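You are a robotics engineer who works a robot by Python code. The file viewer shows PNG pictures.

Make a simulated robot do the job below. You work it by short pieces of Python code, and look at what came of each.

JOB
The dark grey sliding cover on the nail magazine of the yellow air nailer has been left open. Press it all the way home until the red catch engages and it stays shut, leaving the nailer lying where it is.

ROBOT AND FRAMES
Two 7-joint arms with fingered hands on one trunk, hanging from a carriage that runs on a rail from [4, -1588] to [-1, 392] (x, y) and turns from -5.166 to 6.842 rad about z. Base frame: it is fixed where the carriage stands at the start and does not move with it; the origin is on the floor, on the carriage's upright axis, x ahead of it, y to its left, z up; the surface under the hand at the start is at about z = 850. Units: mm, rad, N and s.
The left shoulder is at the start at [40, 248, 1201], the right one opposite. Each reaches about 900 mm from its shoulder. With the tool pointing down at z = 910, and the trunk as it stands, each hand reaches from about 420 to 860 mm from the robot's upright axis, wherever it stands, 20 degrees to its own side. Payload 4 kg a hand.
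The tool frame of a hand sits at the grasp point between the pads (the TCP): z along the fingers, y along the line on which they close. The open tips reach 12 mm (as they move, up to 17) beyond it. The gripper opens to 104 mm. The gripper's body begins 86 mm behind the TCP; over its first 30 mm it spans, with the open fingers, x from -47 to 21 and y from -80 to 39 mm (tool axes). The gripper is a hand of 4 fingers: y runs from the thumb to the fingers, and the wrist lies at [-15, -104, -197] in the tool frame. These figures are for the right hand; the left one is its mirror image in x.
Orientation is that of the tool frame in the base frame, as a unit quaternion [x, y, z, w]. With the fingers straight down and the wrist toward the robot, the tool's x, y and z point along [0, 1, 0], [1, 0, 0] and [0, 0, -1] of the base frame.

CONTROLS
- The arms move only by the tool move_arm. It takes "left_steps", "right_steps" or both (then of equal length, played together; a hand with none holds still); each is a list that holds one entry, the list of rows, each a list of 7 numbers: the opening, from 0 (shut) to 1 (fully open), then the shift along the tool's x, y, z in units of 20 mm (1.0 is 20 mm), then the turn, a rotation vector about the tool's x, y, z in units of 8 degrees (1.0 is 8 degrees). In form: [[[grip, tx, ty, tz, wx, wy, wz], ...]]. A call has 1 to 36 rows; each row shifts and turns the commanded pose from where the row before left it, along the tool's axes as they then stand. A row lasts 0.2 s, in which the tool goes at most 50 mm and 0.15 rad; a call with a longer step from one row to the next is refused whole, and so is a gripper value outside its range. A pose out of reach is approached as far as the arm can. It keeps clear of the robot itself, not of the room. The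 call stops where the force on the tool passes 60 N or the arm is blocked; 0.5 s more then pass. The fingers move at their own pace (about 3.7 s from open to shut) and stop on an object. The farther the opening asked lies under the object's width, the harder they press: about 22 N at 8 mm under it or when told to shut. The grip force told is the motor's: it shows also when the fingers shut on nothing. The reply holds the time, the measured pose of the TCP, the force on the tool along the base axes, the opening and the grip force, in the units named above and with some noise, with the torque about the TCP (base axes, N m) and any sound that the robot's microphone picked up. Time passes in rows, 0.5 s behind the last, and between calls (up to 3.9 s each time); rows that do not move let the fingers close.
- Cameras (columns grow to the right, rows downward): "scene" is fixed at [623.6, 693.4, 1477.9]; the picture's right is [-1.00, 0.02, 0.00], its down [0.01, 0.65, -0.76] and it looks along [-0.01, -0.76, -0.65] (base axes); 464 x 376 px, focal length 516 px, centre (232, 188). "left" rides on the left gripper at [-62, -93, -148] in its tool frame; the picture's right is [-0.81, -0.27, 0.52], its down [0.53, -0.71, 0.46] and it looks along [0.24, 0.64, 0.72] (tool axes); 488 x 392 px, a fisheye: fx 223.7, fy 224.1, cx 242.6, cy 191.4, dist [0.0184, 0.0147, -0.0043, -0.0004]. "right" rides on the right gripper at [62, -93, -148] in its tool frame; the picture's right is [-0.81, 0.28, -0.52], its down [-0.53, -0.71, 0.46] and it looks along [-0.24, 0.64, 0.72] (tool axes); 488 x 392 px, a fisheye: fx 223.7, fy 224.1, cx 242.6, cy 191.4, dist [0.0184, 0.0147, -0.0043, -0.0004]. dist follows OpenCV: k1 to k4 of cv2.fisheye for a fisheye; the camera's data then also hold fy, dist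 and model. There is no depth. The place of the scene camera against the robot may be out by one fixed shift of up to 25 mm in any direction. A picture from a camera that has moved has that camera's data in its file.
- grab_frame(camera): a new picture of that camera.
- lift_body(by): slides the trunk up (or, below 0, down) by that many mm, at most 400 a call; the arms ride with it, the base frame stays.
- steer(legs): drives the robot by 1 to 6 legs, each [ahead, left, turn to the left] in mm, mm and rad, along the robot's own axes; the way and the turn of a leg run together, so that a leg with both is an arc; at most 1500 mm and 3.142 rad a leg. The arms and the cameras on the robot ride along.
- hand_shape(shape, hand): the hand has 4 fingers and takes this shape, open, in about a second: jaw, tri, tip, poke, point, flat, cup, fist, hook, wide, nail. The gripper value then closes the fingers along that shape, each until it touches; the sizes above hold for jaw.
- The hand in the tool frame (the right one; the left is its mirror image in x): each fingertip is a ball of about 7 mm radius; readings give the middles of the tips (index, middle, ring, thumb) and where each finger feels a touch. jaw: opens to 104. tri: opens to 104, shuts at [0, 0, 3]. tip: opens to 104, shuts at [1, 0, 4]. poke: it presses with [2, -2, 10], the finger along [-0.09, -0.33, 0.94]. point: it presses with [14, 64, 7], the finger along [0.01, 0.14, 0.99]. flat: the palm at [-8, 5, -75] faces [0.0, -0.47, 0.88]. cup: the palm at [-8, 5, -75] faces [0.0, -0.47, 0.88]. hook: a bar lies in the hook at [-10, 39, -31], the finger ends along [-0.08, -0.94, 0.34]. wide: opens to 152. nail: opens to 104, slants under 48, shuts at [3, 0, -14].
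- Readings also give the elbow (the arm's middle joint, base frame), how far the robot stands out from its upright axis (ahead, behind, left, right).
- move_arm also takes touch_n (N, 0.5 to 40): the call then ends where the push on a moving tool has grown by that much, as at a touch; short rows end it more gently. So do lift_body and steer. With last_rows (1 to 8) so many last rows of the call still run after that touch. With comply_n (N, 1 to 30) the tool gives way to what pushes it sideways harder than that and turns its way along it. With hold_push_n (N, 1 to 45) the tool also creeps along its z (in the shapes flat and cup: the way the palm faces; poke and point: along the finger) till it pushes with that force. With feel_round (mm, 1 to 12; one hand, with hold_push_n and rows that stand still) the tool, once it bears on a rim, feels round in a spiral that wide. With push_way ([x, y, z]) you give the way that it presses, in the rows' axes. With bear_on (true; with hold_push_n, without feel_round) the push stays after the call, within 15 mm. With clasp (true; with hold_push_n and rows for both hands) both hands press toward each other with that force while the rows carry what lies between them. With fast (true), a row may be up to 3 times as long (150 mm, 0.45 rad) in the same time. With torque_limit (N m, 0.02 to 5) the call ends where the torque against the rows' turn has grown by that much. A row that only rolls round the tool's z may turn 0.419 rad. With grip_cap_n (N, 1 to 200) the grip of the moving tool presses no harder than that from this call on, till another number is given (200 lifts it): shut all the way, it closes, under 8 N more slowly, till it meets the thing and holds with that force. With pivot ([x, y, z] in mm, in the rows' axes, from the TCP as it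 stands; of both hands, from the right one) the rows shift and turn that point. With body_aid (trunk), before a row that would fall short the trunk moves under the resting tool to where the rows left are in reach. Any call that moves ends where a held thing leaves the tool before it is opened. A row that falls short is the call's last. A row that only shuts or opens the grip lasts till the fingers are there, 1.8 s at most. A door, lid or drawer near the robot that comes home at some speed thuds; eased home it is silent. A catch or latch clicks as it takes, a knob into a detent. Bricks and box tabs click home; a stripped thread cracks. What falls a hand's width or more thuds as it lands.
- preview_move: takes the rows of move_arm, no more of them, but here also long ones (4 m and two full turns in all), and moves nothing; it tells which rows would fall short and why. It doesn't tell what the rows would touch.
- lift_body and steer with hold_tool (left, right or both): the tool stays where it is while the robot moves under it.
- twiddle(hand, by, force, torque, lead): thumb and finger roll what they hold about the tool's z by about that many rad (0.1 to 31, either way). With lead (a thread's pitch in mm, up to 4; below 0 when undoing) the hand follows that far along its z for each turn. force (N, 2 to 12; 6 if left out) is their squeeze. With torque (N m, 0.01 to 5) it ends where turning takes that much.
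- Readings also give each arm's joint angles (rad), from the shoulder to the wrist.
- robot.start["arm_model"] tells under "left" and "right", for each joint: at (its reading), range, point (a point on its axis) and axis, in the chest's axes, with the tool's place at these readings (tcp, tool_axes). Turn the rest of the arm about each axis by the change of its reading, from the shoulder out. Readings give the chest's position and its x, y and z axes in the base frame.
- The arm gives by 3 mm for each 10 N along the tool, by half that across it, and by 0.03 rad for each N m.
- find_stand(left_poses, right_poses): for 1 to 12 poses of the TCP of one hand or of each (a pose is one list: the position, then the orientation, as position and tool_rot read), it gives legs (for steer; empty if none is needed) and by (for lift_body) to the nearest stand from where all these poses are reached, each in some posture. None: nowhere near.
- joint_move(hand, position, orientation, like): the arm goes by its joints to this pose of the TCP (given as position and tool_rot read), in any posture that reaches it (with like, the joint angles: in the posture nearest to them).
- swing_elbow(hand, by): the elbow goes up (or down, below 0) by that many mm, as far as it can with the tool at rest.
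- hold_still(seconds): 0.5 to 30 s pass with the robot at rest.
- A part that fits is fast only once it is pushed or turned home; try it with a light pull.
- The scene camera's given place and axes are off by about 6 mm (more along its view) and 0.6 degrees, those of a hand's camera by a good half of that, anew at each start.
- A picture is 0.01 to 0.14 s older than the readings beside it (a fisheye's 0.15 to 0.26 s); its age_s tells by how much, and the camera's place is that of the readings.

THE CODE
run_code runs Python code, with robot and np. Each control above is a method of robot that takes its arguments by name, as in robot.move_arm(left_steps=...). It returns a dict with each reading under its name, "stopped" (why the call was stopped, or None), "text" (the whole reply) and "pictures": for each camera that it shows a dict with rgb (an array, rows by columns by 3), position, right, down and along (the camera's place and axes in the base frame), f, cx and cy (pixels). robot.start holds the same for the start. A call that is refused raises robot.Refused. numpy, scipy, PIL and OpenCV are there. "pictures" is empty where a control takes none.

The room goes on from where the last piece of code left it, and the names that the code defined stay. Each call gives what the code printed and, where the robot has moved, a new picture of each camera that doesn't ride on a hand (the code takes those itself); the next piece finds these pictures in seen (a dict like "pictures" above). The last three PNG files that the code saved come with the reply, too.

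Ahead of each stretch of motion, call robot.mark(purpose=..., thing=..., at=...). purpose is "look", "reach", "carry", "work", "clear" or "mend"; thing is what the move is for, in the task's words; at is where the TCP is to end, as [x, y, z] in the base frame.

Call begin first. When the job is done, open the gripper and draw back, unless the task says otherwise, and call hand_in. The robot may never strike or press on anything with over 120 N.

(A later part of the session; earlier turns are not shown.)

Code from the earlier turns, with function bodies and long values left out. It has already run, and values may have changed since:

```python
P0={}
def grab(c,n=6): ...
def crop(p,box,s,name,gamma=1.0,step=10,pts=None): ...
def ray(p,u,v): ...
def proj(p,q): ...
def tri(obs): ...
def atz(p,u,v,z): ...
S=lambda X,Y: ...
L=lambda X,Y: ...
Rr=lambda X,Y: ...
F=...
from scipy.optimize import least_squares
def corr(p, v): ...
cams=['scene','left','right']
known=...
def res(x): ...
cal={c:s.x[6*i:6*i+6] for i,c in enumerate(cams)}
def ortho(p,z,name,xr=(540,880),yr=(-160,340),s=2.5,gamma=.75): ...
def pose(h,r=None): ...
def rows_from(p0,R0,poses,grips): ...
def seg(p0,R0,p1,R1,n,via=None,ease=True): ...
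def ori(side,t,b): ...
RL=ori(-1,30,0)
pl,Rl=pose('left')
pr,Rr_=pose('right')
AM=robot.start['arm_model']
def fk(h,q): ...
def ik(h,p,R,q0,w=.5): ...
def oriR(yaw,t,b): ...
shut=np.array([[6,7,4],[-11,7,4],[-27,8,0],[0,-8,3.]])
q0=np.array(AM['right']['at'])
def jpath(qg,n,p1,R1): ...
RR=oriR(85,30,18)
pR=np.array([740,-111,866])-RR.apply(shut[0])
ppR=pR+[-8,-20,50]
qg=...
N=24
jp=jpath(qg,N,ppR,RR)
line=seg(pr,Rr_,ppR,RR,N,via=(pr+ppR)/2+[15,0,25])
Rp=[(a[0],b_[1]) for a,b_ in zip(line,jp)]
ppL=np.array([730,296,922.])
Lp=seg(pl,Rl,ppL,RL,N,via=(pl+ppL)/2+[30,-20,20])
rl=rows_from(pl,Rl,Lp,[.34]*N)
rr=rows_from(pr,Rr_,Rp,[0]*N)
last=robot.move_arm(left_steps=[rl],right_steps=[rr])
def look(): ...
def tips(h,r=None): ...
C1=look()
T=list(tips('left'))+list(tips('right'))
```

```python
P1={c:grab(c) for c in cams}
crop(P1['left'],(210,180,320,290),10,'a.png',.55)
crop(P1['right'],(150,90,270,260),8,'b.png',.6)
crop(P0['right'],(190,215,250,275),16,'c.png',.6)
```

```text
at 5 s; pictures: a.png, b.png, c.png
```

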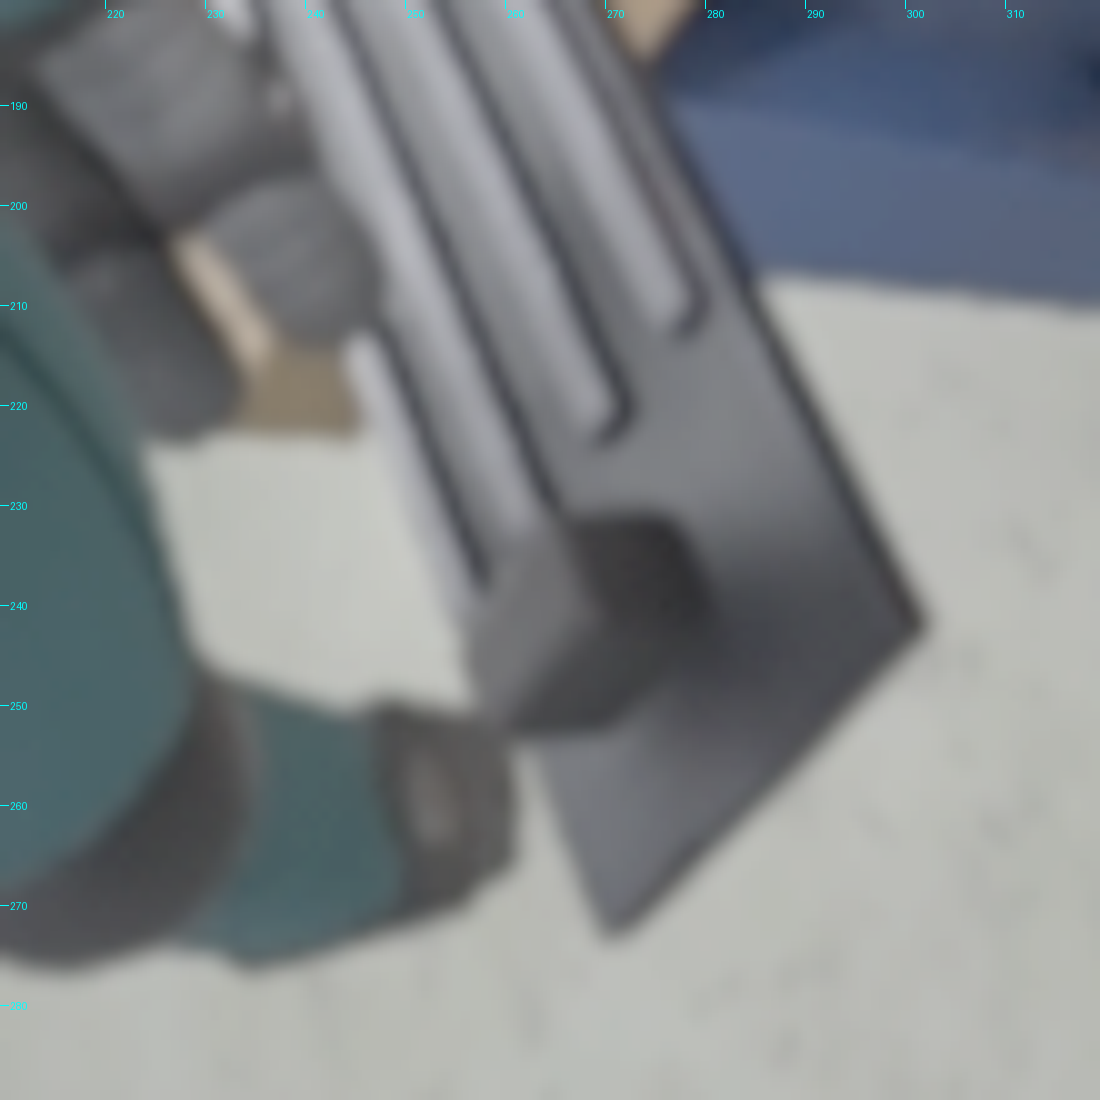

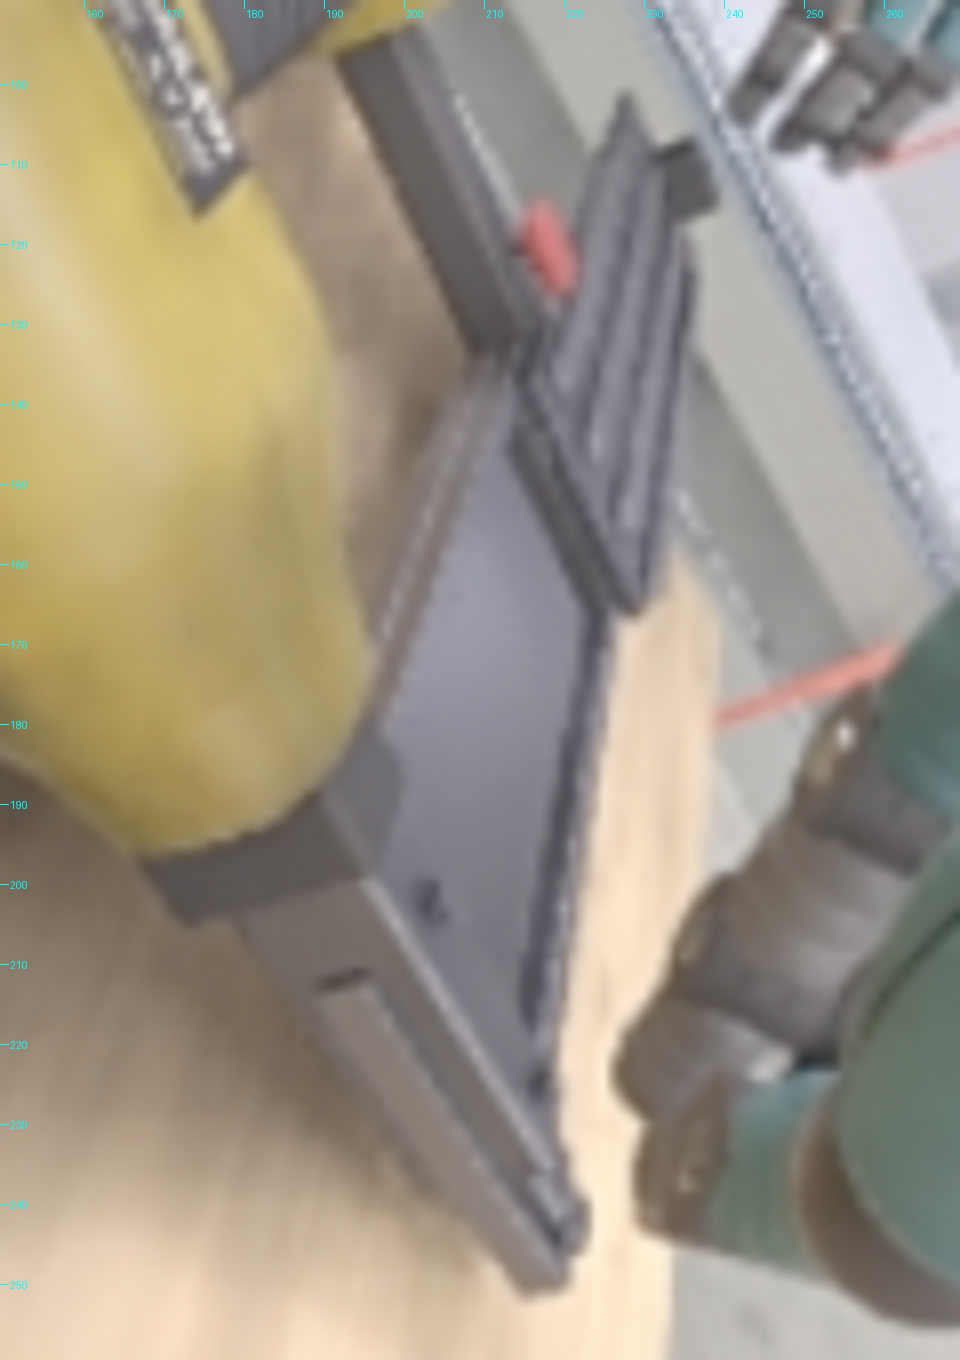

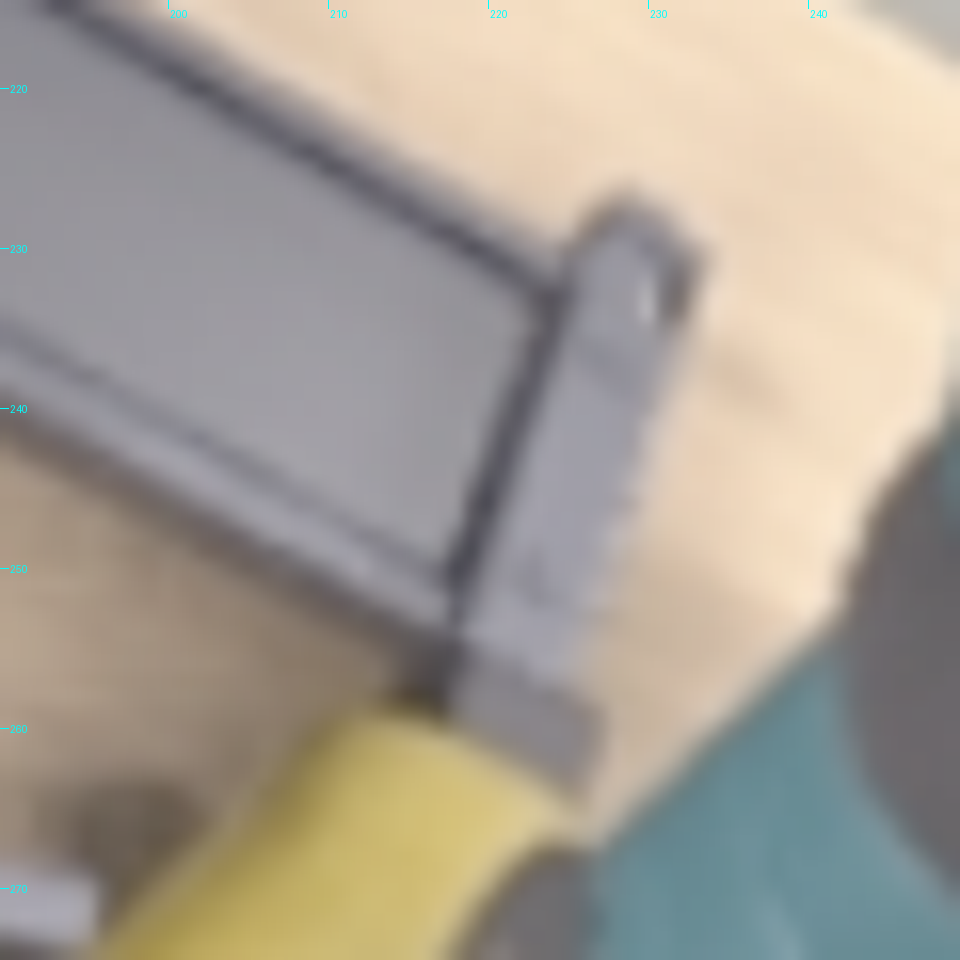

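```python
L1=lambda X,Y:('left',P1['left'],210+X/10-.5,180+Y/10-.5)
L1b=lambda X,Y:('left',P1['left'],120+X/4-.5,60+Y/4-.5)
R1=lambda X,Y:('right',P1['right'],150+X/8-.5,90+Y/8-.5)
R0z=lambda X,Y:('right',P0['right'],190+X/16-.5,215+Y/16-.5)
G={k:[(c,)+tuple(o) for c,o in zip(cams,F[k])] for k in F}
G['end_far']+=[L1(607,940)];G['end_near']+=[L1(922,622),R1(628,92)]
G['knobtop']+=[L1(528,622),R1(708,172)];G['red']+=[L1b(450,187),R1(553,246)]
G['cov_front_far']+=[R1(642,612),L1b(390,308)];G['cov_front_near']+=[R1(522,362)]
G['bench']+=[L1(240,432)];G['hose']+=[L1b(688,66)];G['nose']+=[R1(586,1240)]
G['screw1']=[('scene',)+S(421,192),R1(432,895),R0z(545,578)]
G['collar']=[('scene',)+S(470,158),R1(362,872),R0z(603,715)]
G['collar2']=[('scene',)+S(508,155),R1(316,797),R0z(578,805)]
kn=[(c,P0[c],q,u,v) for c,q,u,v in known]
S1=lambda X,Y:(60+X/4-.5,20+Y/4-.5)
for i,X,Y in [(0,398,1150),(1,350,1138),(2,307,1110),(3,362,1285),(4,468,445),(6,403,408)]: kn.append(('scene',P0['scene'],T[i])+S1(X,Y))
kn.append(('left',P1['left'],T[0])+L1(312,275)[2:]);kn.append(('right',P1['right'],T[4])+R1(670,1065)[2:])
gn=list(G)
def res(x):
    V={c:x[6*i:6*i+6] for i,c in enumerate(cams)}
    CC={id(P[c]):corr(P[c],V[c]) for P in (P0,P1) for c in cams}
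    r=list(x[0:3]/15)+list(x[3:6]/.007)+list(x[6:9]/2.5)+list(x[9:12]/.005)+list(x[12:15]/2.5)+list(x[15:18]/.005)
    for c,p,q,u,v in kn: r+=list((np.array(proj(CC[id(p)],q))-[u,v])/2)
    for j,k in enumerate(gn):
        q=x[18+3*j:21+3*j]
        for c,p,u,v in G[k]: r+=list((np.array(proj(CC[id(p)],q))-[u,v])/.7)
    return np.array(r)
x0=np.r_[np.concatenate([cal[c] for c in cams]),np.concatenate([tri([(corr(p,cal[c]),u,v) for c,p,u,v in G[k]])[0] for k in gn])]
s=least_squares(res,x0,loss='soft_l1',x_scale='jac')
cal={c:s.x[6*i:6*i+6] for i,c in enumerate(cams)};print(cal,s.cost)
sd=np.sqrt(np.diag(np.linalg.inv(s.jac.T@s.jac)))
W={k:s.x[18+3*j:21+3*j] for j,k in enumerate(gn)}
for j,k in enumerate(gn): print(k,W[k].round(1),sd[18+3*j:21+3*j].round(1),[round(float(np.hypot(*(np.array(proj(corr(p,cal[c]),W[k]))-[u,v]))),1) for c,p,u,v in G[k]])
C0={c:corr(P0[c],cal[c]) for c in cams};C1={c:corr(P1[c],cal[c]) for c in cams}
def aty(p,u,v,y):
    o,d=ray(p,u,v); return (o+d*(y-o[1])/d[1]).round(1)
for nm,X,Y in [('nose top root',368,885),('nose bottom root',232,915),('strip start top',368,985),('strip start bot',318,995),('nose bottom end',440,1205),('strip end',545,1292)]:
    print(nm,aty(C1['right'],*R1(X,Y)[2:],-106))
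print('knob corners',tri([(C1['left'],)+L1(595,612)[2:],(C0['scene'],)+S(265,1282)[1:]]),tri([(C1['left'],)+L1(495,728)[2:],(C0['scene'],)+S(148,1288)[1:]]),tri([(C1['left'],)+L1(560,518)[2:],(C0['scene'],)+S(265,1240)[1:]]),tri([(C1['left'],)+L1(715,610)[2:],(C0['scene'],)+S(273,1326)[1:]]))
```

```text
{'scene': array([-16.6665,  -1.2603,  16.9861,  -0.0014,   0.0012,  -0.0034]), 'left': array([-0.6008,  0.4257, -1.744 ,  0.0012,  0.0107,  0.0011]), 'right': array([-0.1227,  2.0611, -1.4141, -0.0109, -0.0031, -0.0046])} 28.841463785555064
end_far [774.2 315.5 867.7] [1.3 1.  1.6] [0.2, 0.2, 0.3, 0.2]
end_near [714.1 314.9 872.6] [1.  1.  1.5] [0.2, 0.7, 0.1, 0.2, 0.7]
knobtop [746.1 293.2 887.1] [1.  1.1 1.4] [0.1, 1.0, 0.5, 0.1, 0.5]
red [700.3  90.3 886.6] [0.8 1.1 1.1] [0.5, 0.7, 0.5, 0.5, 0.3]
bench [848.6 189.9 843.6] [1.4 1.5 2.4] [0.3, 0.5, 1.0, 2.4]
cov_front_far [773.1  61.5 872.3] [1.  1.2 1.1] [0.3, 1.7, 0.3, 0.6, 0.7]
cov_front_near [716.1  62.6 877.8] [1.3 1.4 1.8] [0.8, 0.2, 0.5, 2.1]
nailsB_near [723.2  19.2 868.9] [1.2 1.5 2. ] [0.1, 0.4, 0.2]
nailsB_far [763.9  19.  863.7] [1.3 1.6 2.1] [0.1, 0.5, 0.2]
hose [612.9 182.  882.4] [0.8 1.2 1.3] [0.2, 0.4, 0.3, 0.2]
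trigger [655.6 -22.7 883.4] [1.2 1.7 2.4] [0.5, 0.8, 0.3]
nose [ 786.8 -100.1  869.8] [1.  1.1 1.1] [0.4, 0.4, 0.3, 0.1]
gripTop [618.7 -47.2 900.8] [1.5 2.  2.4] [0.9, 0.1, 0.9]
screw1 [724.1 -96.8 882.5] [1.  1.2 1.1] [0.3, 0.1, 0.4]
collar [ 709.6 -110.2  884.8] [1.  1.2 1.1] [0.1, 0.2, 0.4]
collar2 [ 697.8 -110.6  886.1] [1.  1.2 1.1] [0.2, 0.1, 0.1]
nose top root [ 713.8 -106.   881.6]
nose bottom root [ 710.5 -106.   862.9]
strip start top [ 727.3 -106.   872.5]
strip start bot [ 726.1 -106.   865.5]
nose bottom end [ 766.4 -106.   858.3]
strip end [ 789.1 -106.   862.1]
knob corners (array([732.6, 300.9, 891.3]), [0.1, 0.1]) (array([758.6, 297.8, 885.3]), [0.1, 0.1]) (array([733.9, 289.3, 889.5]), [0.1, 0.1]) (array([732.1, 301.5, 876.7]), [0.5, 0.5])
at 5 s; pictures: none, as the robot has not moved
```

```python
RL2=ori(-1,33,6)
pl,Rl=pose('left');pr,Rr_=pose('right')
gL=np.array([746.,294.5,886.5]);gR=np.array([728.,-121.,876.])
N=12
Lp=seg(pl,Rl,gL,RL2,N,via=[744,294.5,905]);Rp=seg(pr,Rr_,gR,RR,N,via=[729,-134,880])
rl=rows_from(pl,Rl,Lp,[.23]*N);rr=rows_from(pr,Rr_,Rp,[0]*N)
pv=robot.preview_move(left_steps=[rl],right_steps=[rr])['text'];print(pv)
def show(r):
    print('\n'.join(l for l in r['text'].split('\n') if not any(k in l for k in ['chest','stands out','trunk travel','heading','elbow','allow a turn','_shape'])))
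if pv.startswith('every row'):
    robot.mark(purpose="reach",thing="knob of the dark grey sliding cover, with the other hand to steady the yellow air nailer",at=gL.tolist())
    last=robot.move_arm(left_steps=[rl],right_steps=[rr],touch_n=3);show(last)
    C2=look();T=list(tips('left'))+list(tips('right'));print(np.round(T,1))
    crop(C2['scene'],(100,90,300,376),5,'a.png',.8,pts=T)
    crop(C2['left'],(170,150,330,310),7,'b.png',.55,pts=T)
    crop(C2['right'],(160,130,320,290),7,'c.png',.6,pts=T)
```

```text
every row is in reach
left fingertips at the last pose, as now bent (base frame): [[742.0, 270.0, 880.0], [756.0, 271.0, 889.0], [767.0, 269.0, 901.0], [749.0, 321.0, 880.0]]
right fingertips at the last pose, as now bent (base frame): [[725.0, -116.0, 872.0], [740.0, -119.0, 879.0], [752.0, -120.0, 891.0], [731.0, -126.0, 872.0]]
clock: 8.3
left_position: [745.5, 295.2, 890.1]
left_tool_rot: [0.959, -0.012, 0.281, 0.045]
left_ft_force: [1.7, -1.1, 1.7]
left_wrist_torque: [-0.07, -0.03, 0.02]
left_finger_gap: 24.5
left_gripper_force: 0.1
left_fingertips: [[-6.5, 18.5, 3.8], [10.3, 18.7, 3.7], [27.8, 20.2, 0.0], [0.3, -20.5, 3.1]]
left_touch: [[-11.4, 19.3, 6.1], -, -, -]
left_joint angles: [1.002, 0.438, -0.447, 0.695, 1.44, -1.25, -1.993]
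right_position: [730.4, -123.3, 877.8]
right_tool_rot: [0.001, 0.955, 0.163, 0.249]
right_ft_force: [0.7, -0.2, -0.2]
right_wrist_torque: [-0.03, 0.0, 0.02]
right_finger_gap: 0.0
right_gripper_force: 3.4
right_fingertips: [[5.9, 4.6, 3.7], [-10.8, 2.0, 4.0], [-27.0, 4.0, 0.0], [0.2, -6.6, 2.5]]
right_touch: [[12.3, 17.3, -14.6], -, -, -]
right_joint angles: [1.599, 0.337, -2.45, 0.808, -2.602, -0.806, -2.473]
stopped in row 11 (left hand): the force on the tool changed by as much as was asked; the commanded pose now lies on the row's line, as far along as the tool got
[[ 741.2  276.4  884.9]
 [ 755.3  276.3  894. ]
 [ 767.9  275.2  906.7]
 [ 748.4  315.3  886. ]
 [ 726.6 -117.3  873.4]
 [ 741.6 -121.1  880.3]
 [ 753.7 -121.8  891.9]
 [ 731.9 -128.8  873.6]]
at 8 s; pictures: scene, a.png, b.png, c.png
```

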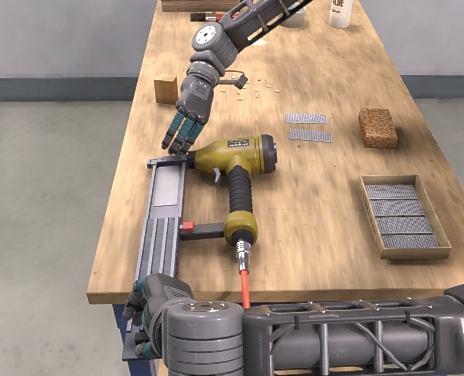

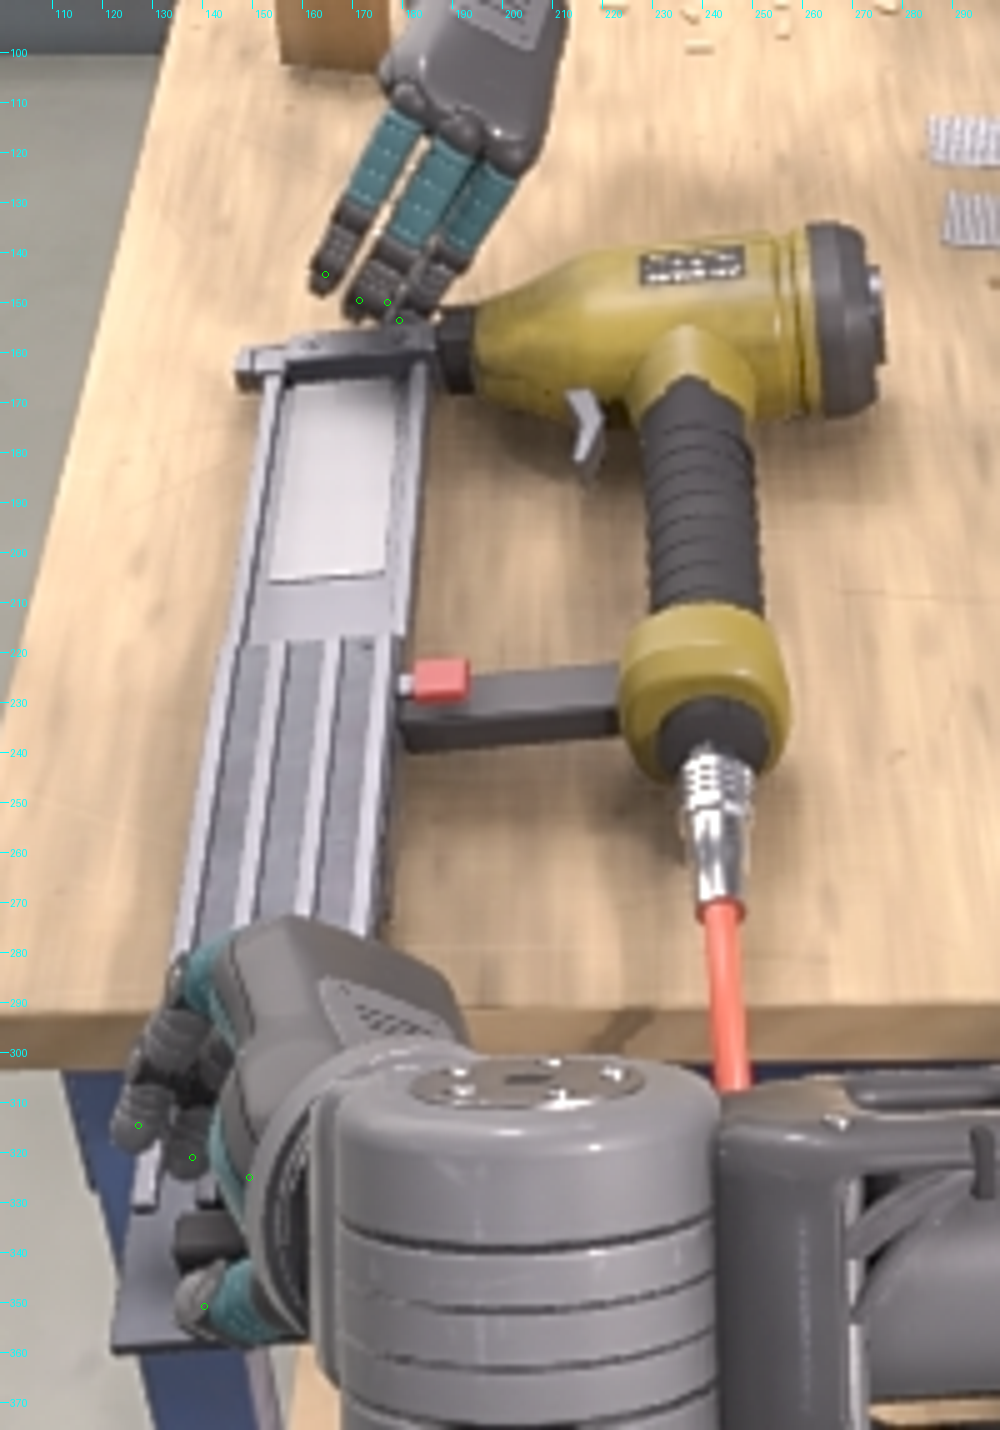

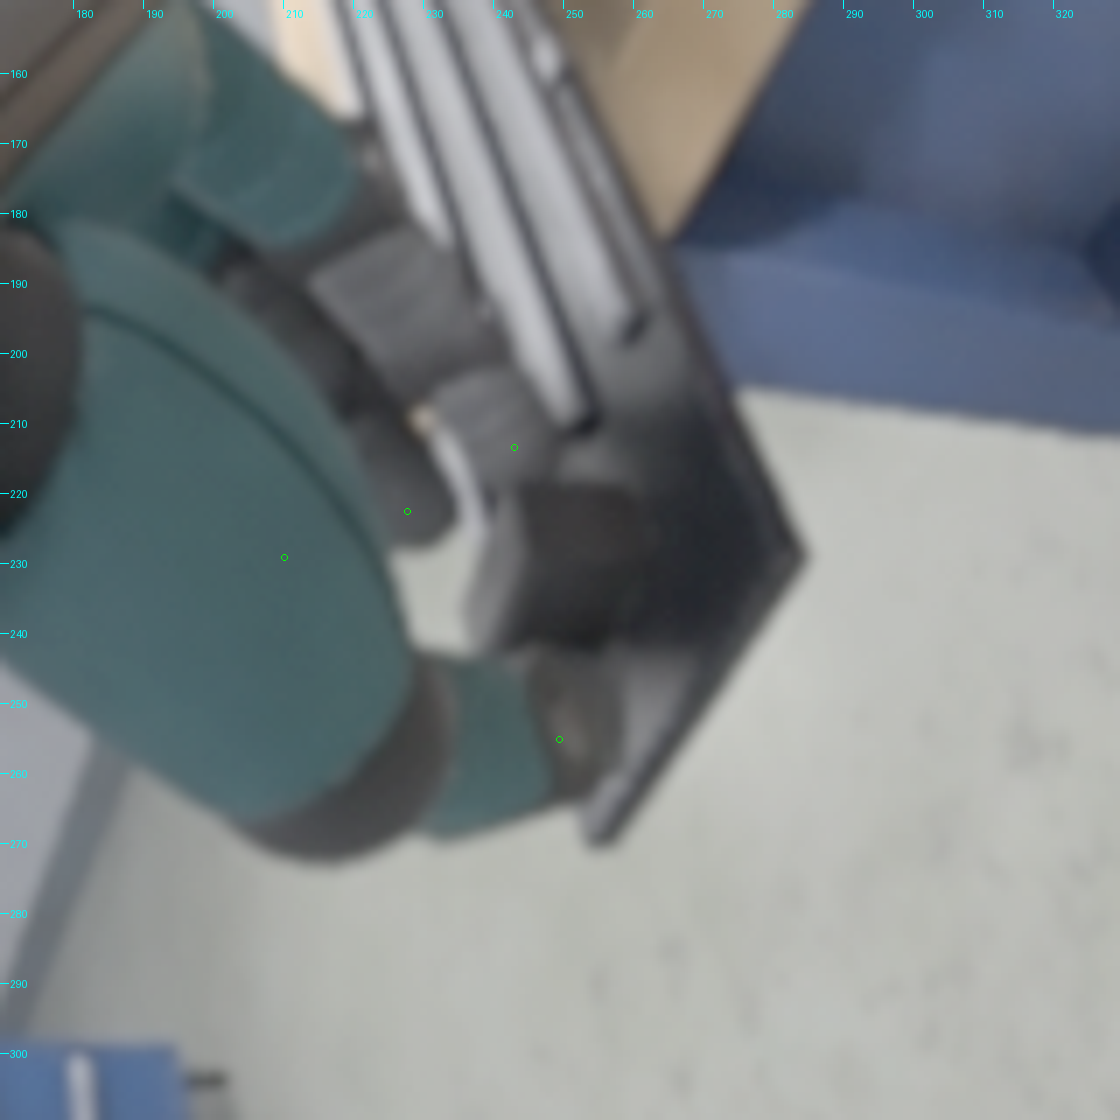

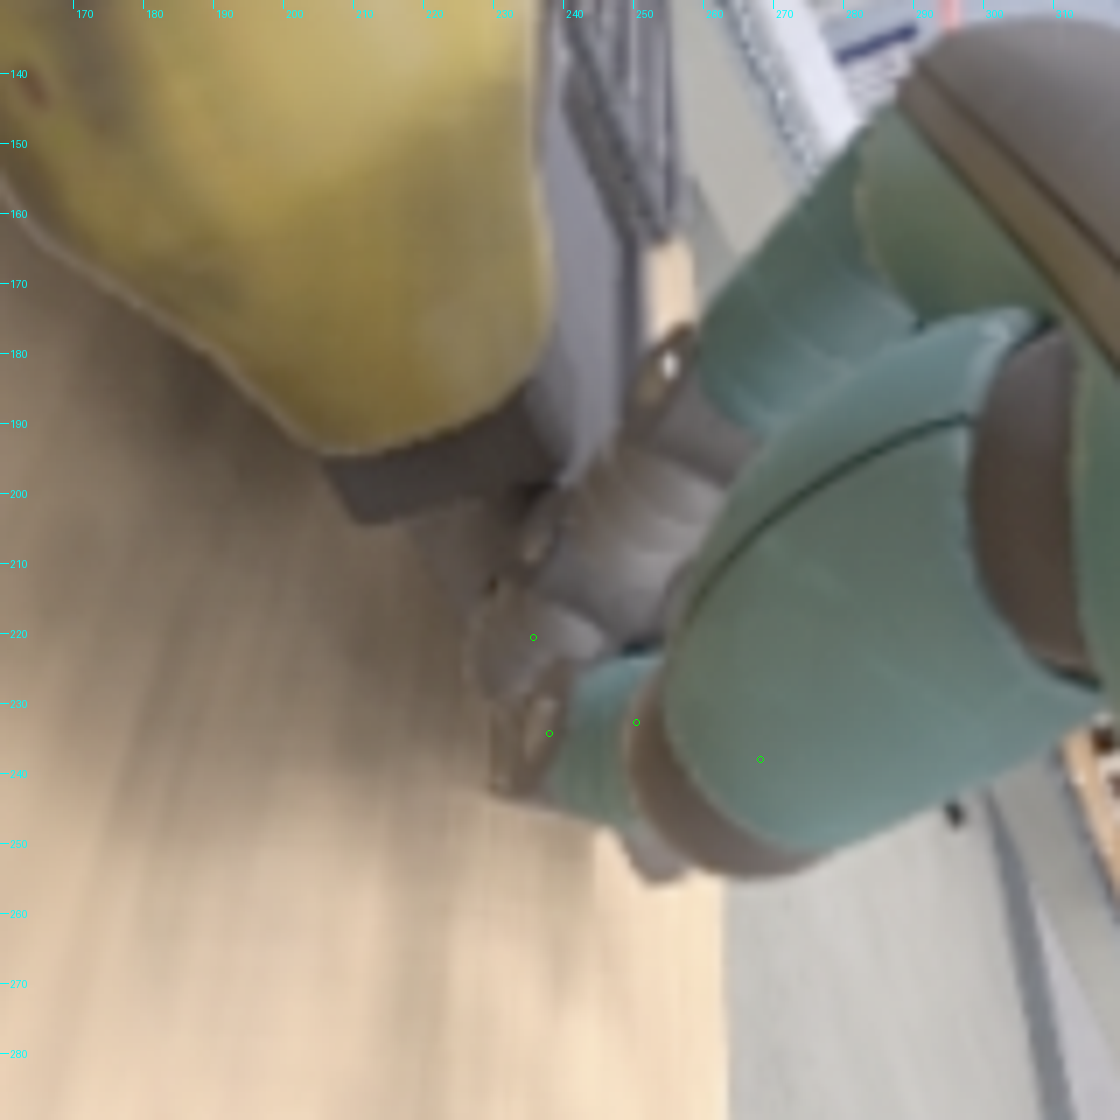

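```python
def lin(h,d,n,g,ease=False):
    p,R=pose(h);return rows_from(p,R,seg(p,R,p+np.array(d,float),R,n,ease=ease),[g]*n)
def still(n,g): return [[g,0,0,0,0,0,0] for _ in range(n)]
GL=0.05
robot.mark(purpose="reach",thing="knob of the dark grey sliding cover",at=[746,294,888])
last=robot.move_arm(left_steps=[lin('left',[0.5,-0.7,-0.7],4,GL)+still(3,GL)],right_steps=[lin('right',[1,2,0],4,0)+still(3,0)]);show(last)
C2=look();T=list(tips('left'))+list(tips('right'));print(np.round(T,1))
crop(C2['scene'],(100,90,300,376),5,'a.png',.8,pts=T)
crop(C2['left'],(170,150,330,310),7,'b.png',.55,pts=T)
```

```text
clock: 10.6
left_position: [745.9, 294.9, 890.2]
left_tool_rot: [0.959, -0.017, 0.28, 0.047]
left_ft_force: [-1.2, 1.9, 2.3]
left_mean force: [-0.32, 1.41, 2.2]
left_wrist_torque: [-0.03, -0.02, 0.0]
left_finger_gap: 10.7
left_gripper_force: 15.9
left_fingertips: [[-6.2, 10.3, 2.8], [11.2, 9.5, 2.7], [26.2, 6.8, 0.4], [-0.2, -12.9, 1.9]]
left_touch: [[-6.4, 6.0, 3.1], [8.5, 6.4, 5.2], -, [-0.5, -7.9, 2.8]]
left_joint angles: [1.009, 0.433, -0.447, 0.682, 1.442, -1.253, -2.005]
right_position: [730.1, -123.2, 879.1]
right_tool_rot: [0.001, 0.955, 0.163, 0.249]
right_ft_force: [1.1, -0.3, 1.0]
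right_mean force: [0.82, -0.68, 0.52]
right_wrist_torque: [-0.01, -0.02, 0.02]
right_finger_gap: 0.0
right_gripper_force: 2.7
right_fingertips: [[5.9, 4.6, 3.7], [-10.8, 2.0, 4.0], [-27.0, 4.0, 0.0], [0.2, -6.6, 2.5]]
right_touch: [[13.9, 16.4, -13.7], -, -, -]
right_joint angles: [1.597, 0.335, -2.45, 0.805, -2.602, -0.808, -2.47]
[[ 741.6  284.4  885.3]
 [ 756.2  285.1  894.7]
 [ 767.8  287.9  904.5]
 [ 747.5  307.5  887.5]
 [ 726.3 -117.2  874.7]
 [ 741.3 -121.   881.6]
 [ 753.4 -121.7  893.2]
 [ 731.6 -128.7  874.9]]
at 11 s; pictures: scene, a.png, b.png
```

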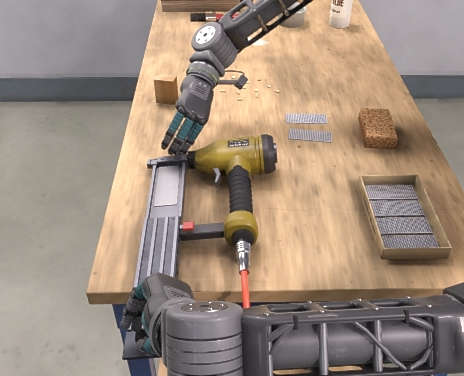

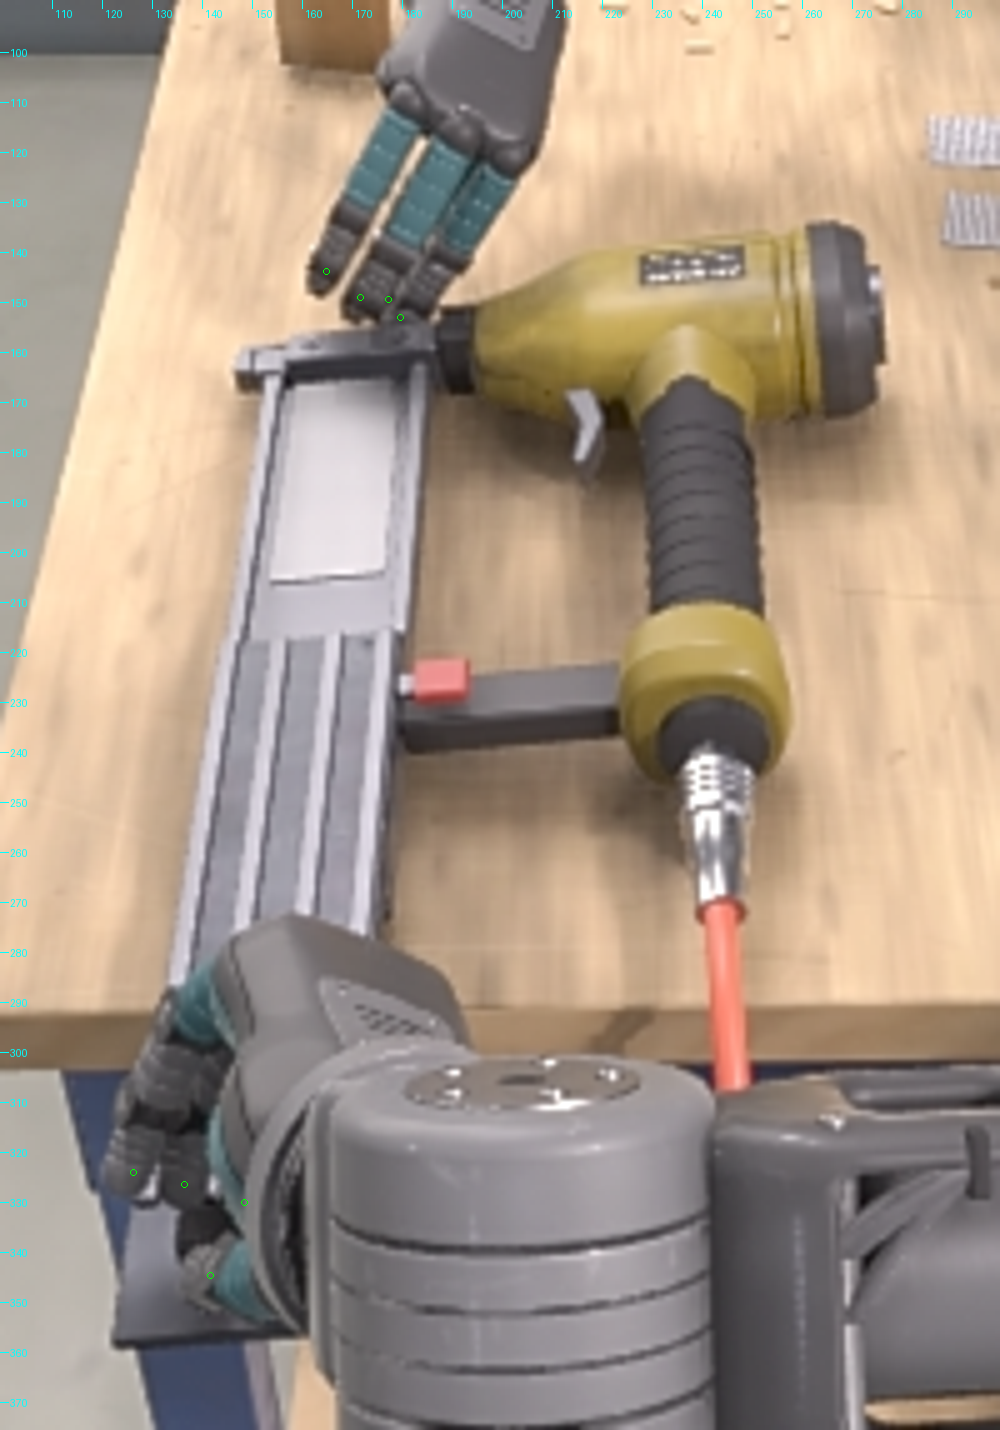

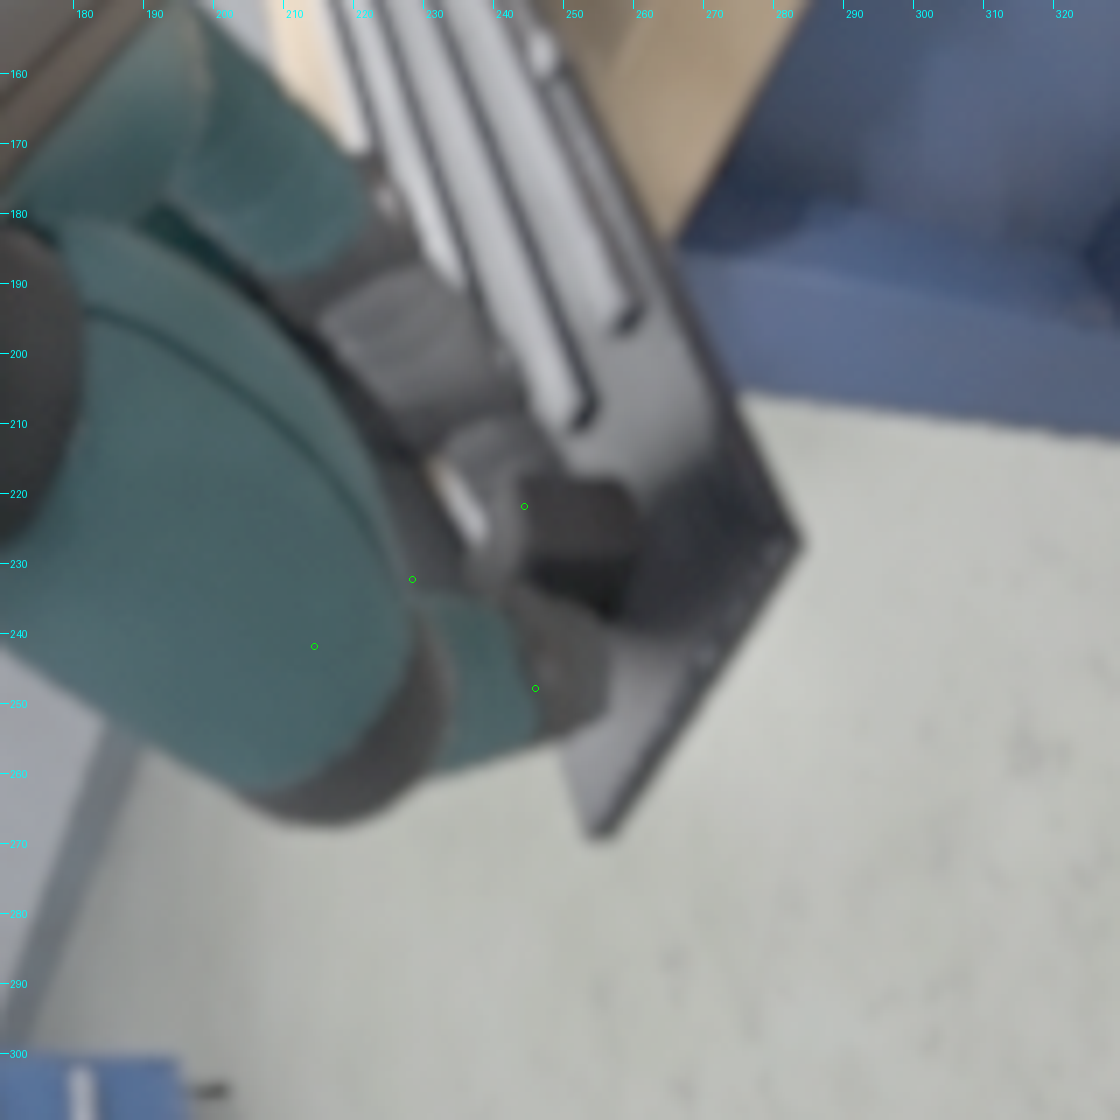

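```python
rl=lin('left',[0,-156,-1],34,GL)
pv=robot.preview_move(left_steps=[rl])['text'];print(pv)
if pv.startswith('every row'):
    robot.mark(purpose="work",thing="dark grey sliding cover on the nail magazine",at=[746,142,889])
    last=robot.move_arm(left_steps=[rl],touch_n=18);show(last)
    C3=look();T=list(tips('left'))+list(tips('right'));print(np.round(T,1))
    crop(C3['scene'],(100,90,300,376),5,'a.png',.8,pts=T)
    crop(C3['left'],(150,40,350,300),5,'b.png',.6,pts=T)
    crop(C3['right'],(160,100,320,290),7,'c.png',.6,pts=T)
```

```text
every row is in reach
left fingertips at the last pose, as now bent (base frame): [[742.0, 125.0, 883.0], [757.0, 126.0, 892.0], [769.0, 131.0, 903.0], [747.0, 149.0, 884.0]]
clock: 17.9
left_position: [747.8, 141.9, 889.8]
left_tool_rot: [0.958, -0.014, 0.282, 0.044]
left_ft_force: [-0.3, 6.7, 5.7]
left_wrist_torque: [-0.02, -0.02, 0.01]
left_finger_gap: 10.5
left_gripper_force: 15.0
left_fingertips: [[-4.8, 10.4, 3.1], [11.2, 9.5, 2.7], [26.2, 6.8, 0.4], [1.5, -13.6, 2.4]]
left_touch: [[-5.1, 5.7, 4.2], [9.9, 4.4, 3.7], -, [0.9, -8.7, 3.2]]
left_joint angles: [0.941, 0.276, -0.534, 0.899, 1.285, -1.103, -1.712]
right_position: [729.9, -120.9, 880.0]
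right_tool_rot: [0.001, 0.954, 0.165, 0.249]
right_ft_force: [1.1, -2.6, 0.9]
right_wrist_torque: [0.02, 0.04, 0.02]
right_finger_gap: 0.0
right_gripper_force: 3.1
right_fingertips: [[6.0, 2.2, 3.7], [-10.8, 2.0, 4.0], [-27.0, 4.0, 0.0], [-0.9, -6.5, 2.0]]
right_touch: [[11.1, 13.1, -6.4], -, -, -]
right_joint angles: [1.6, 0.337, -2.45, 0.808, -2.602, -0.806, -2.471]
heard: click
[[ 744.9  131.3  885.4]
 [ 758.2  132.2  894.3]
 [ 769.7  135.   904.2]
 [ 751.1  155.2  887.6]
 [ 726.2 -117.2  874.8]
 [ 741.1 -118.7  882.5]
 [ 753.2 -119.4  894.1]
 [ 732.2 -126.5  876.7]]
at 18 s; pictures: scene, a.png, b.png, c.png
```

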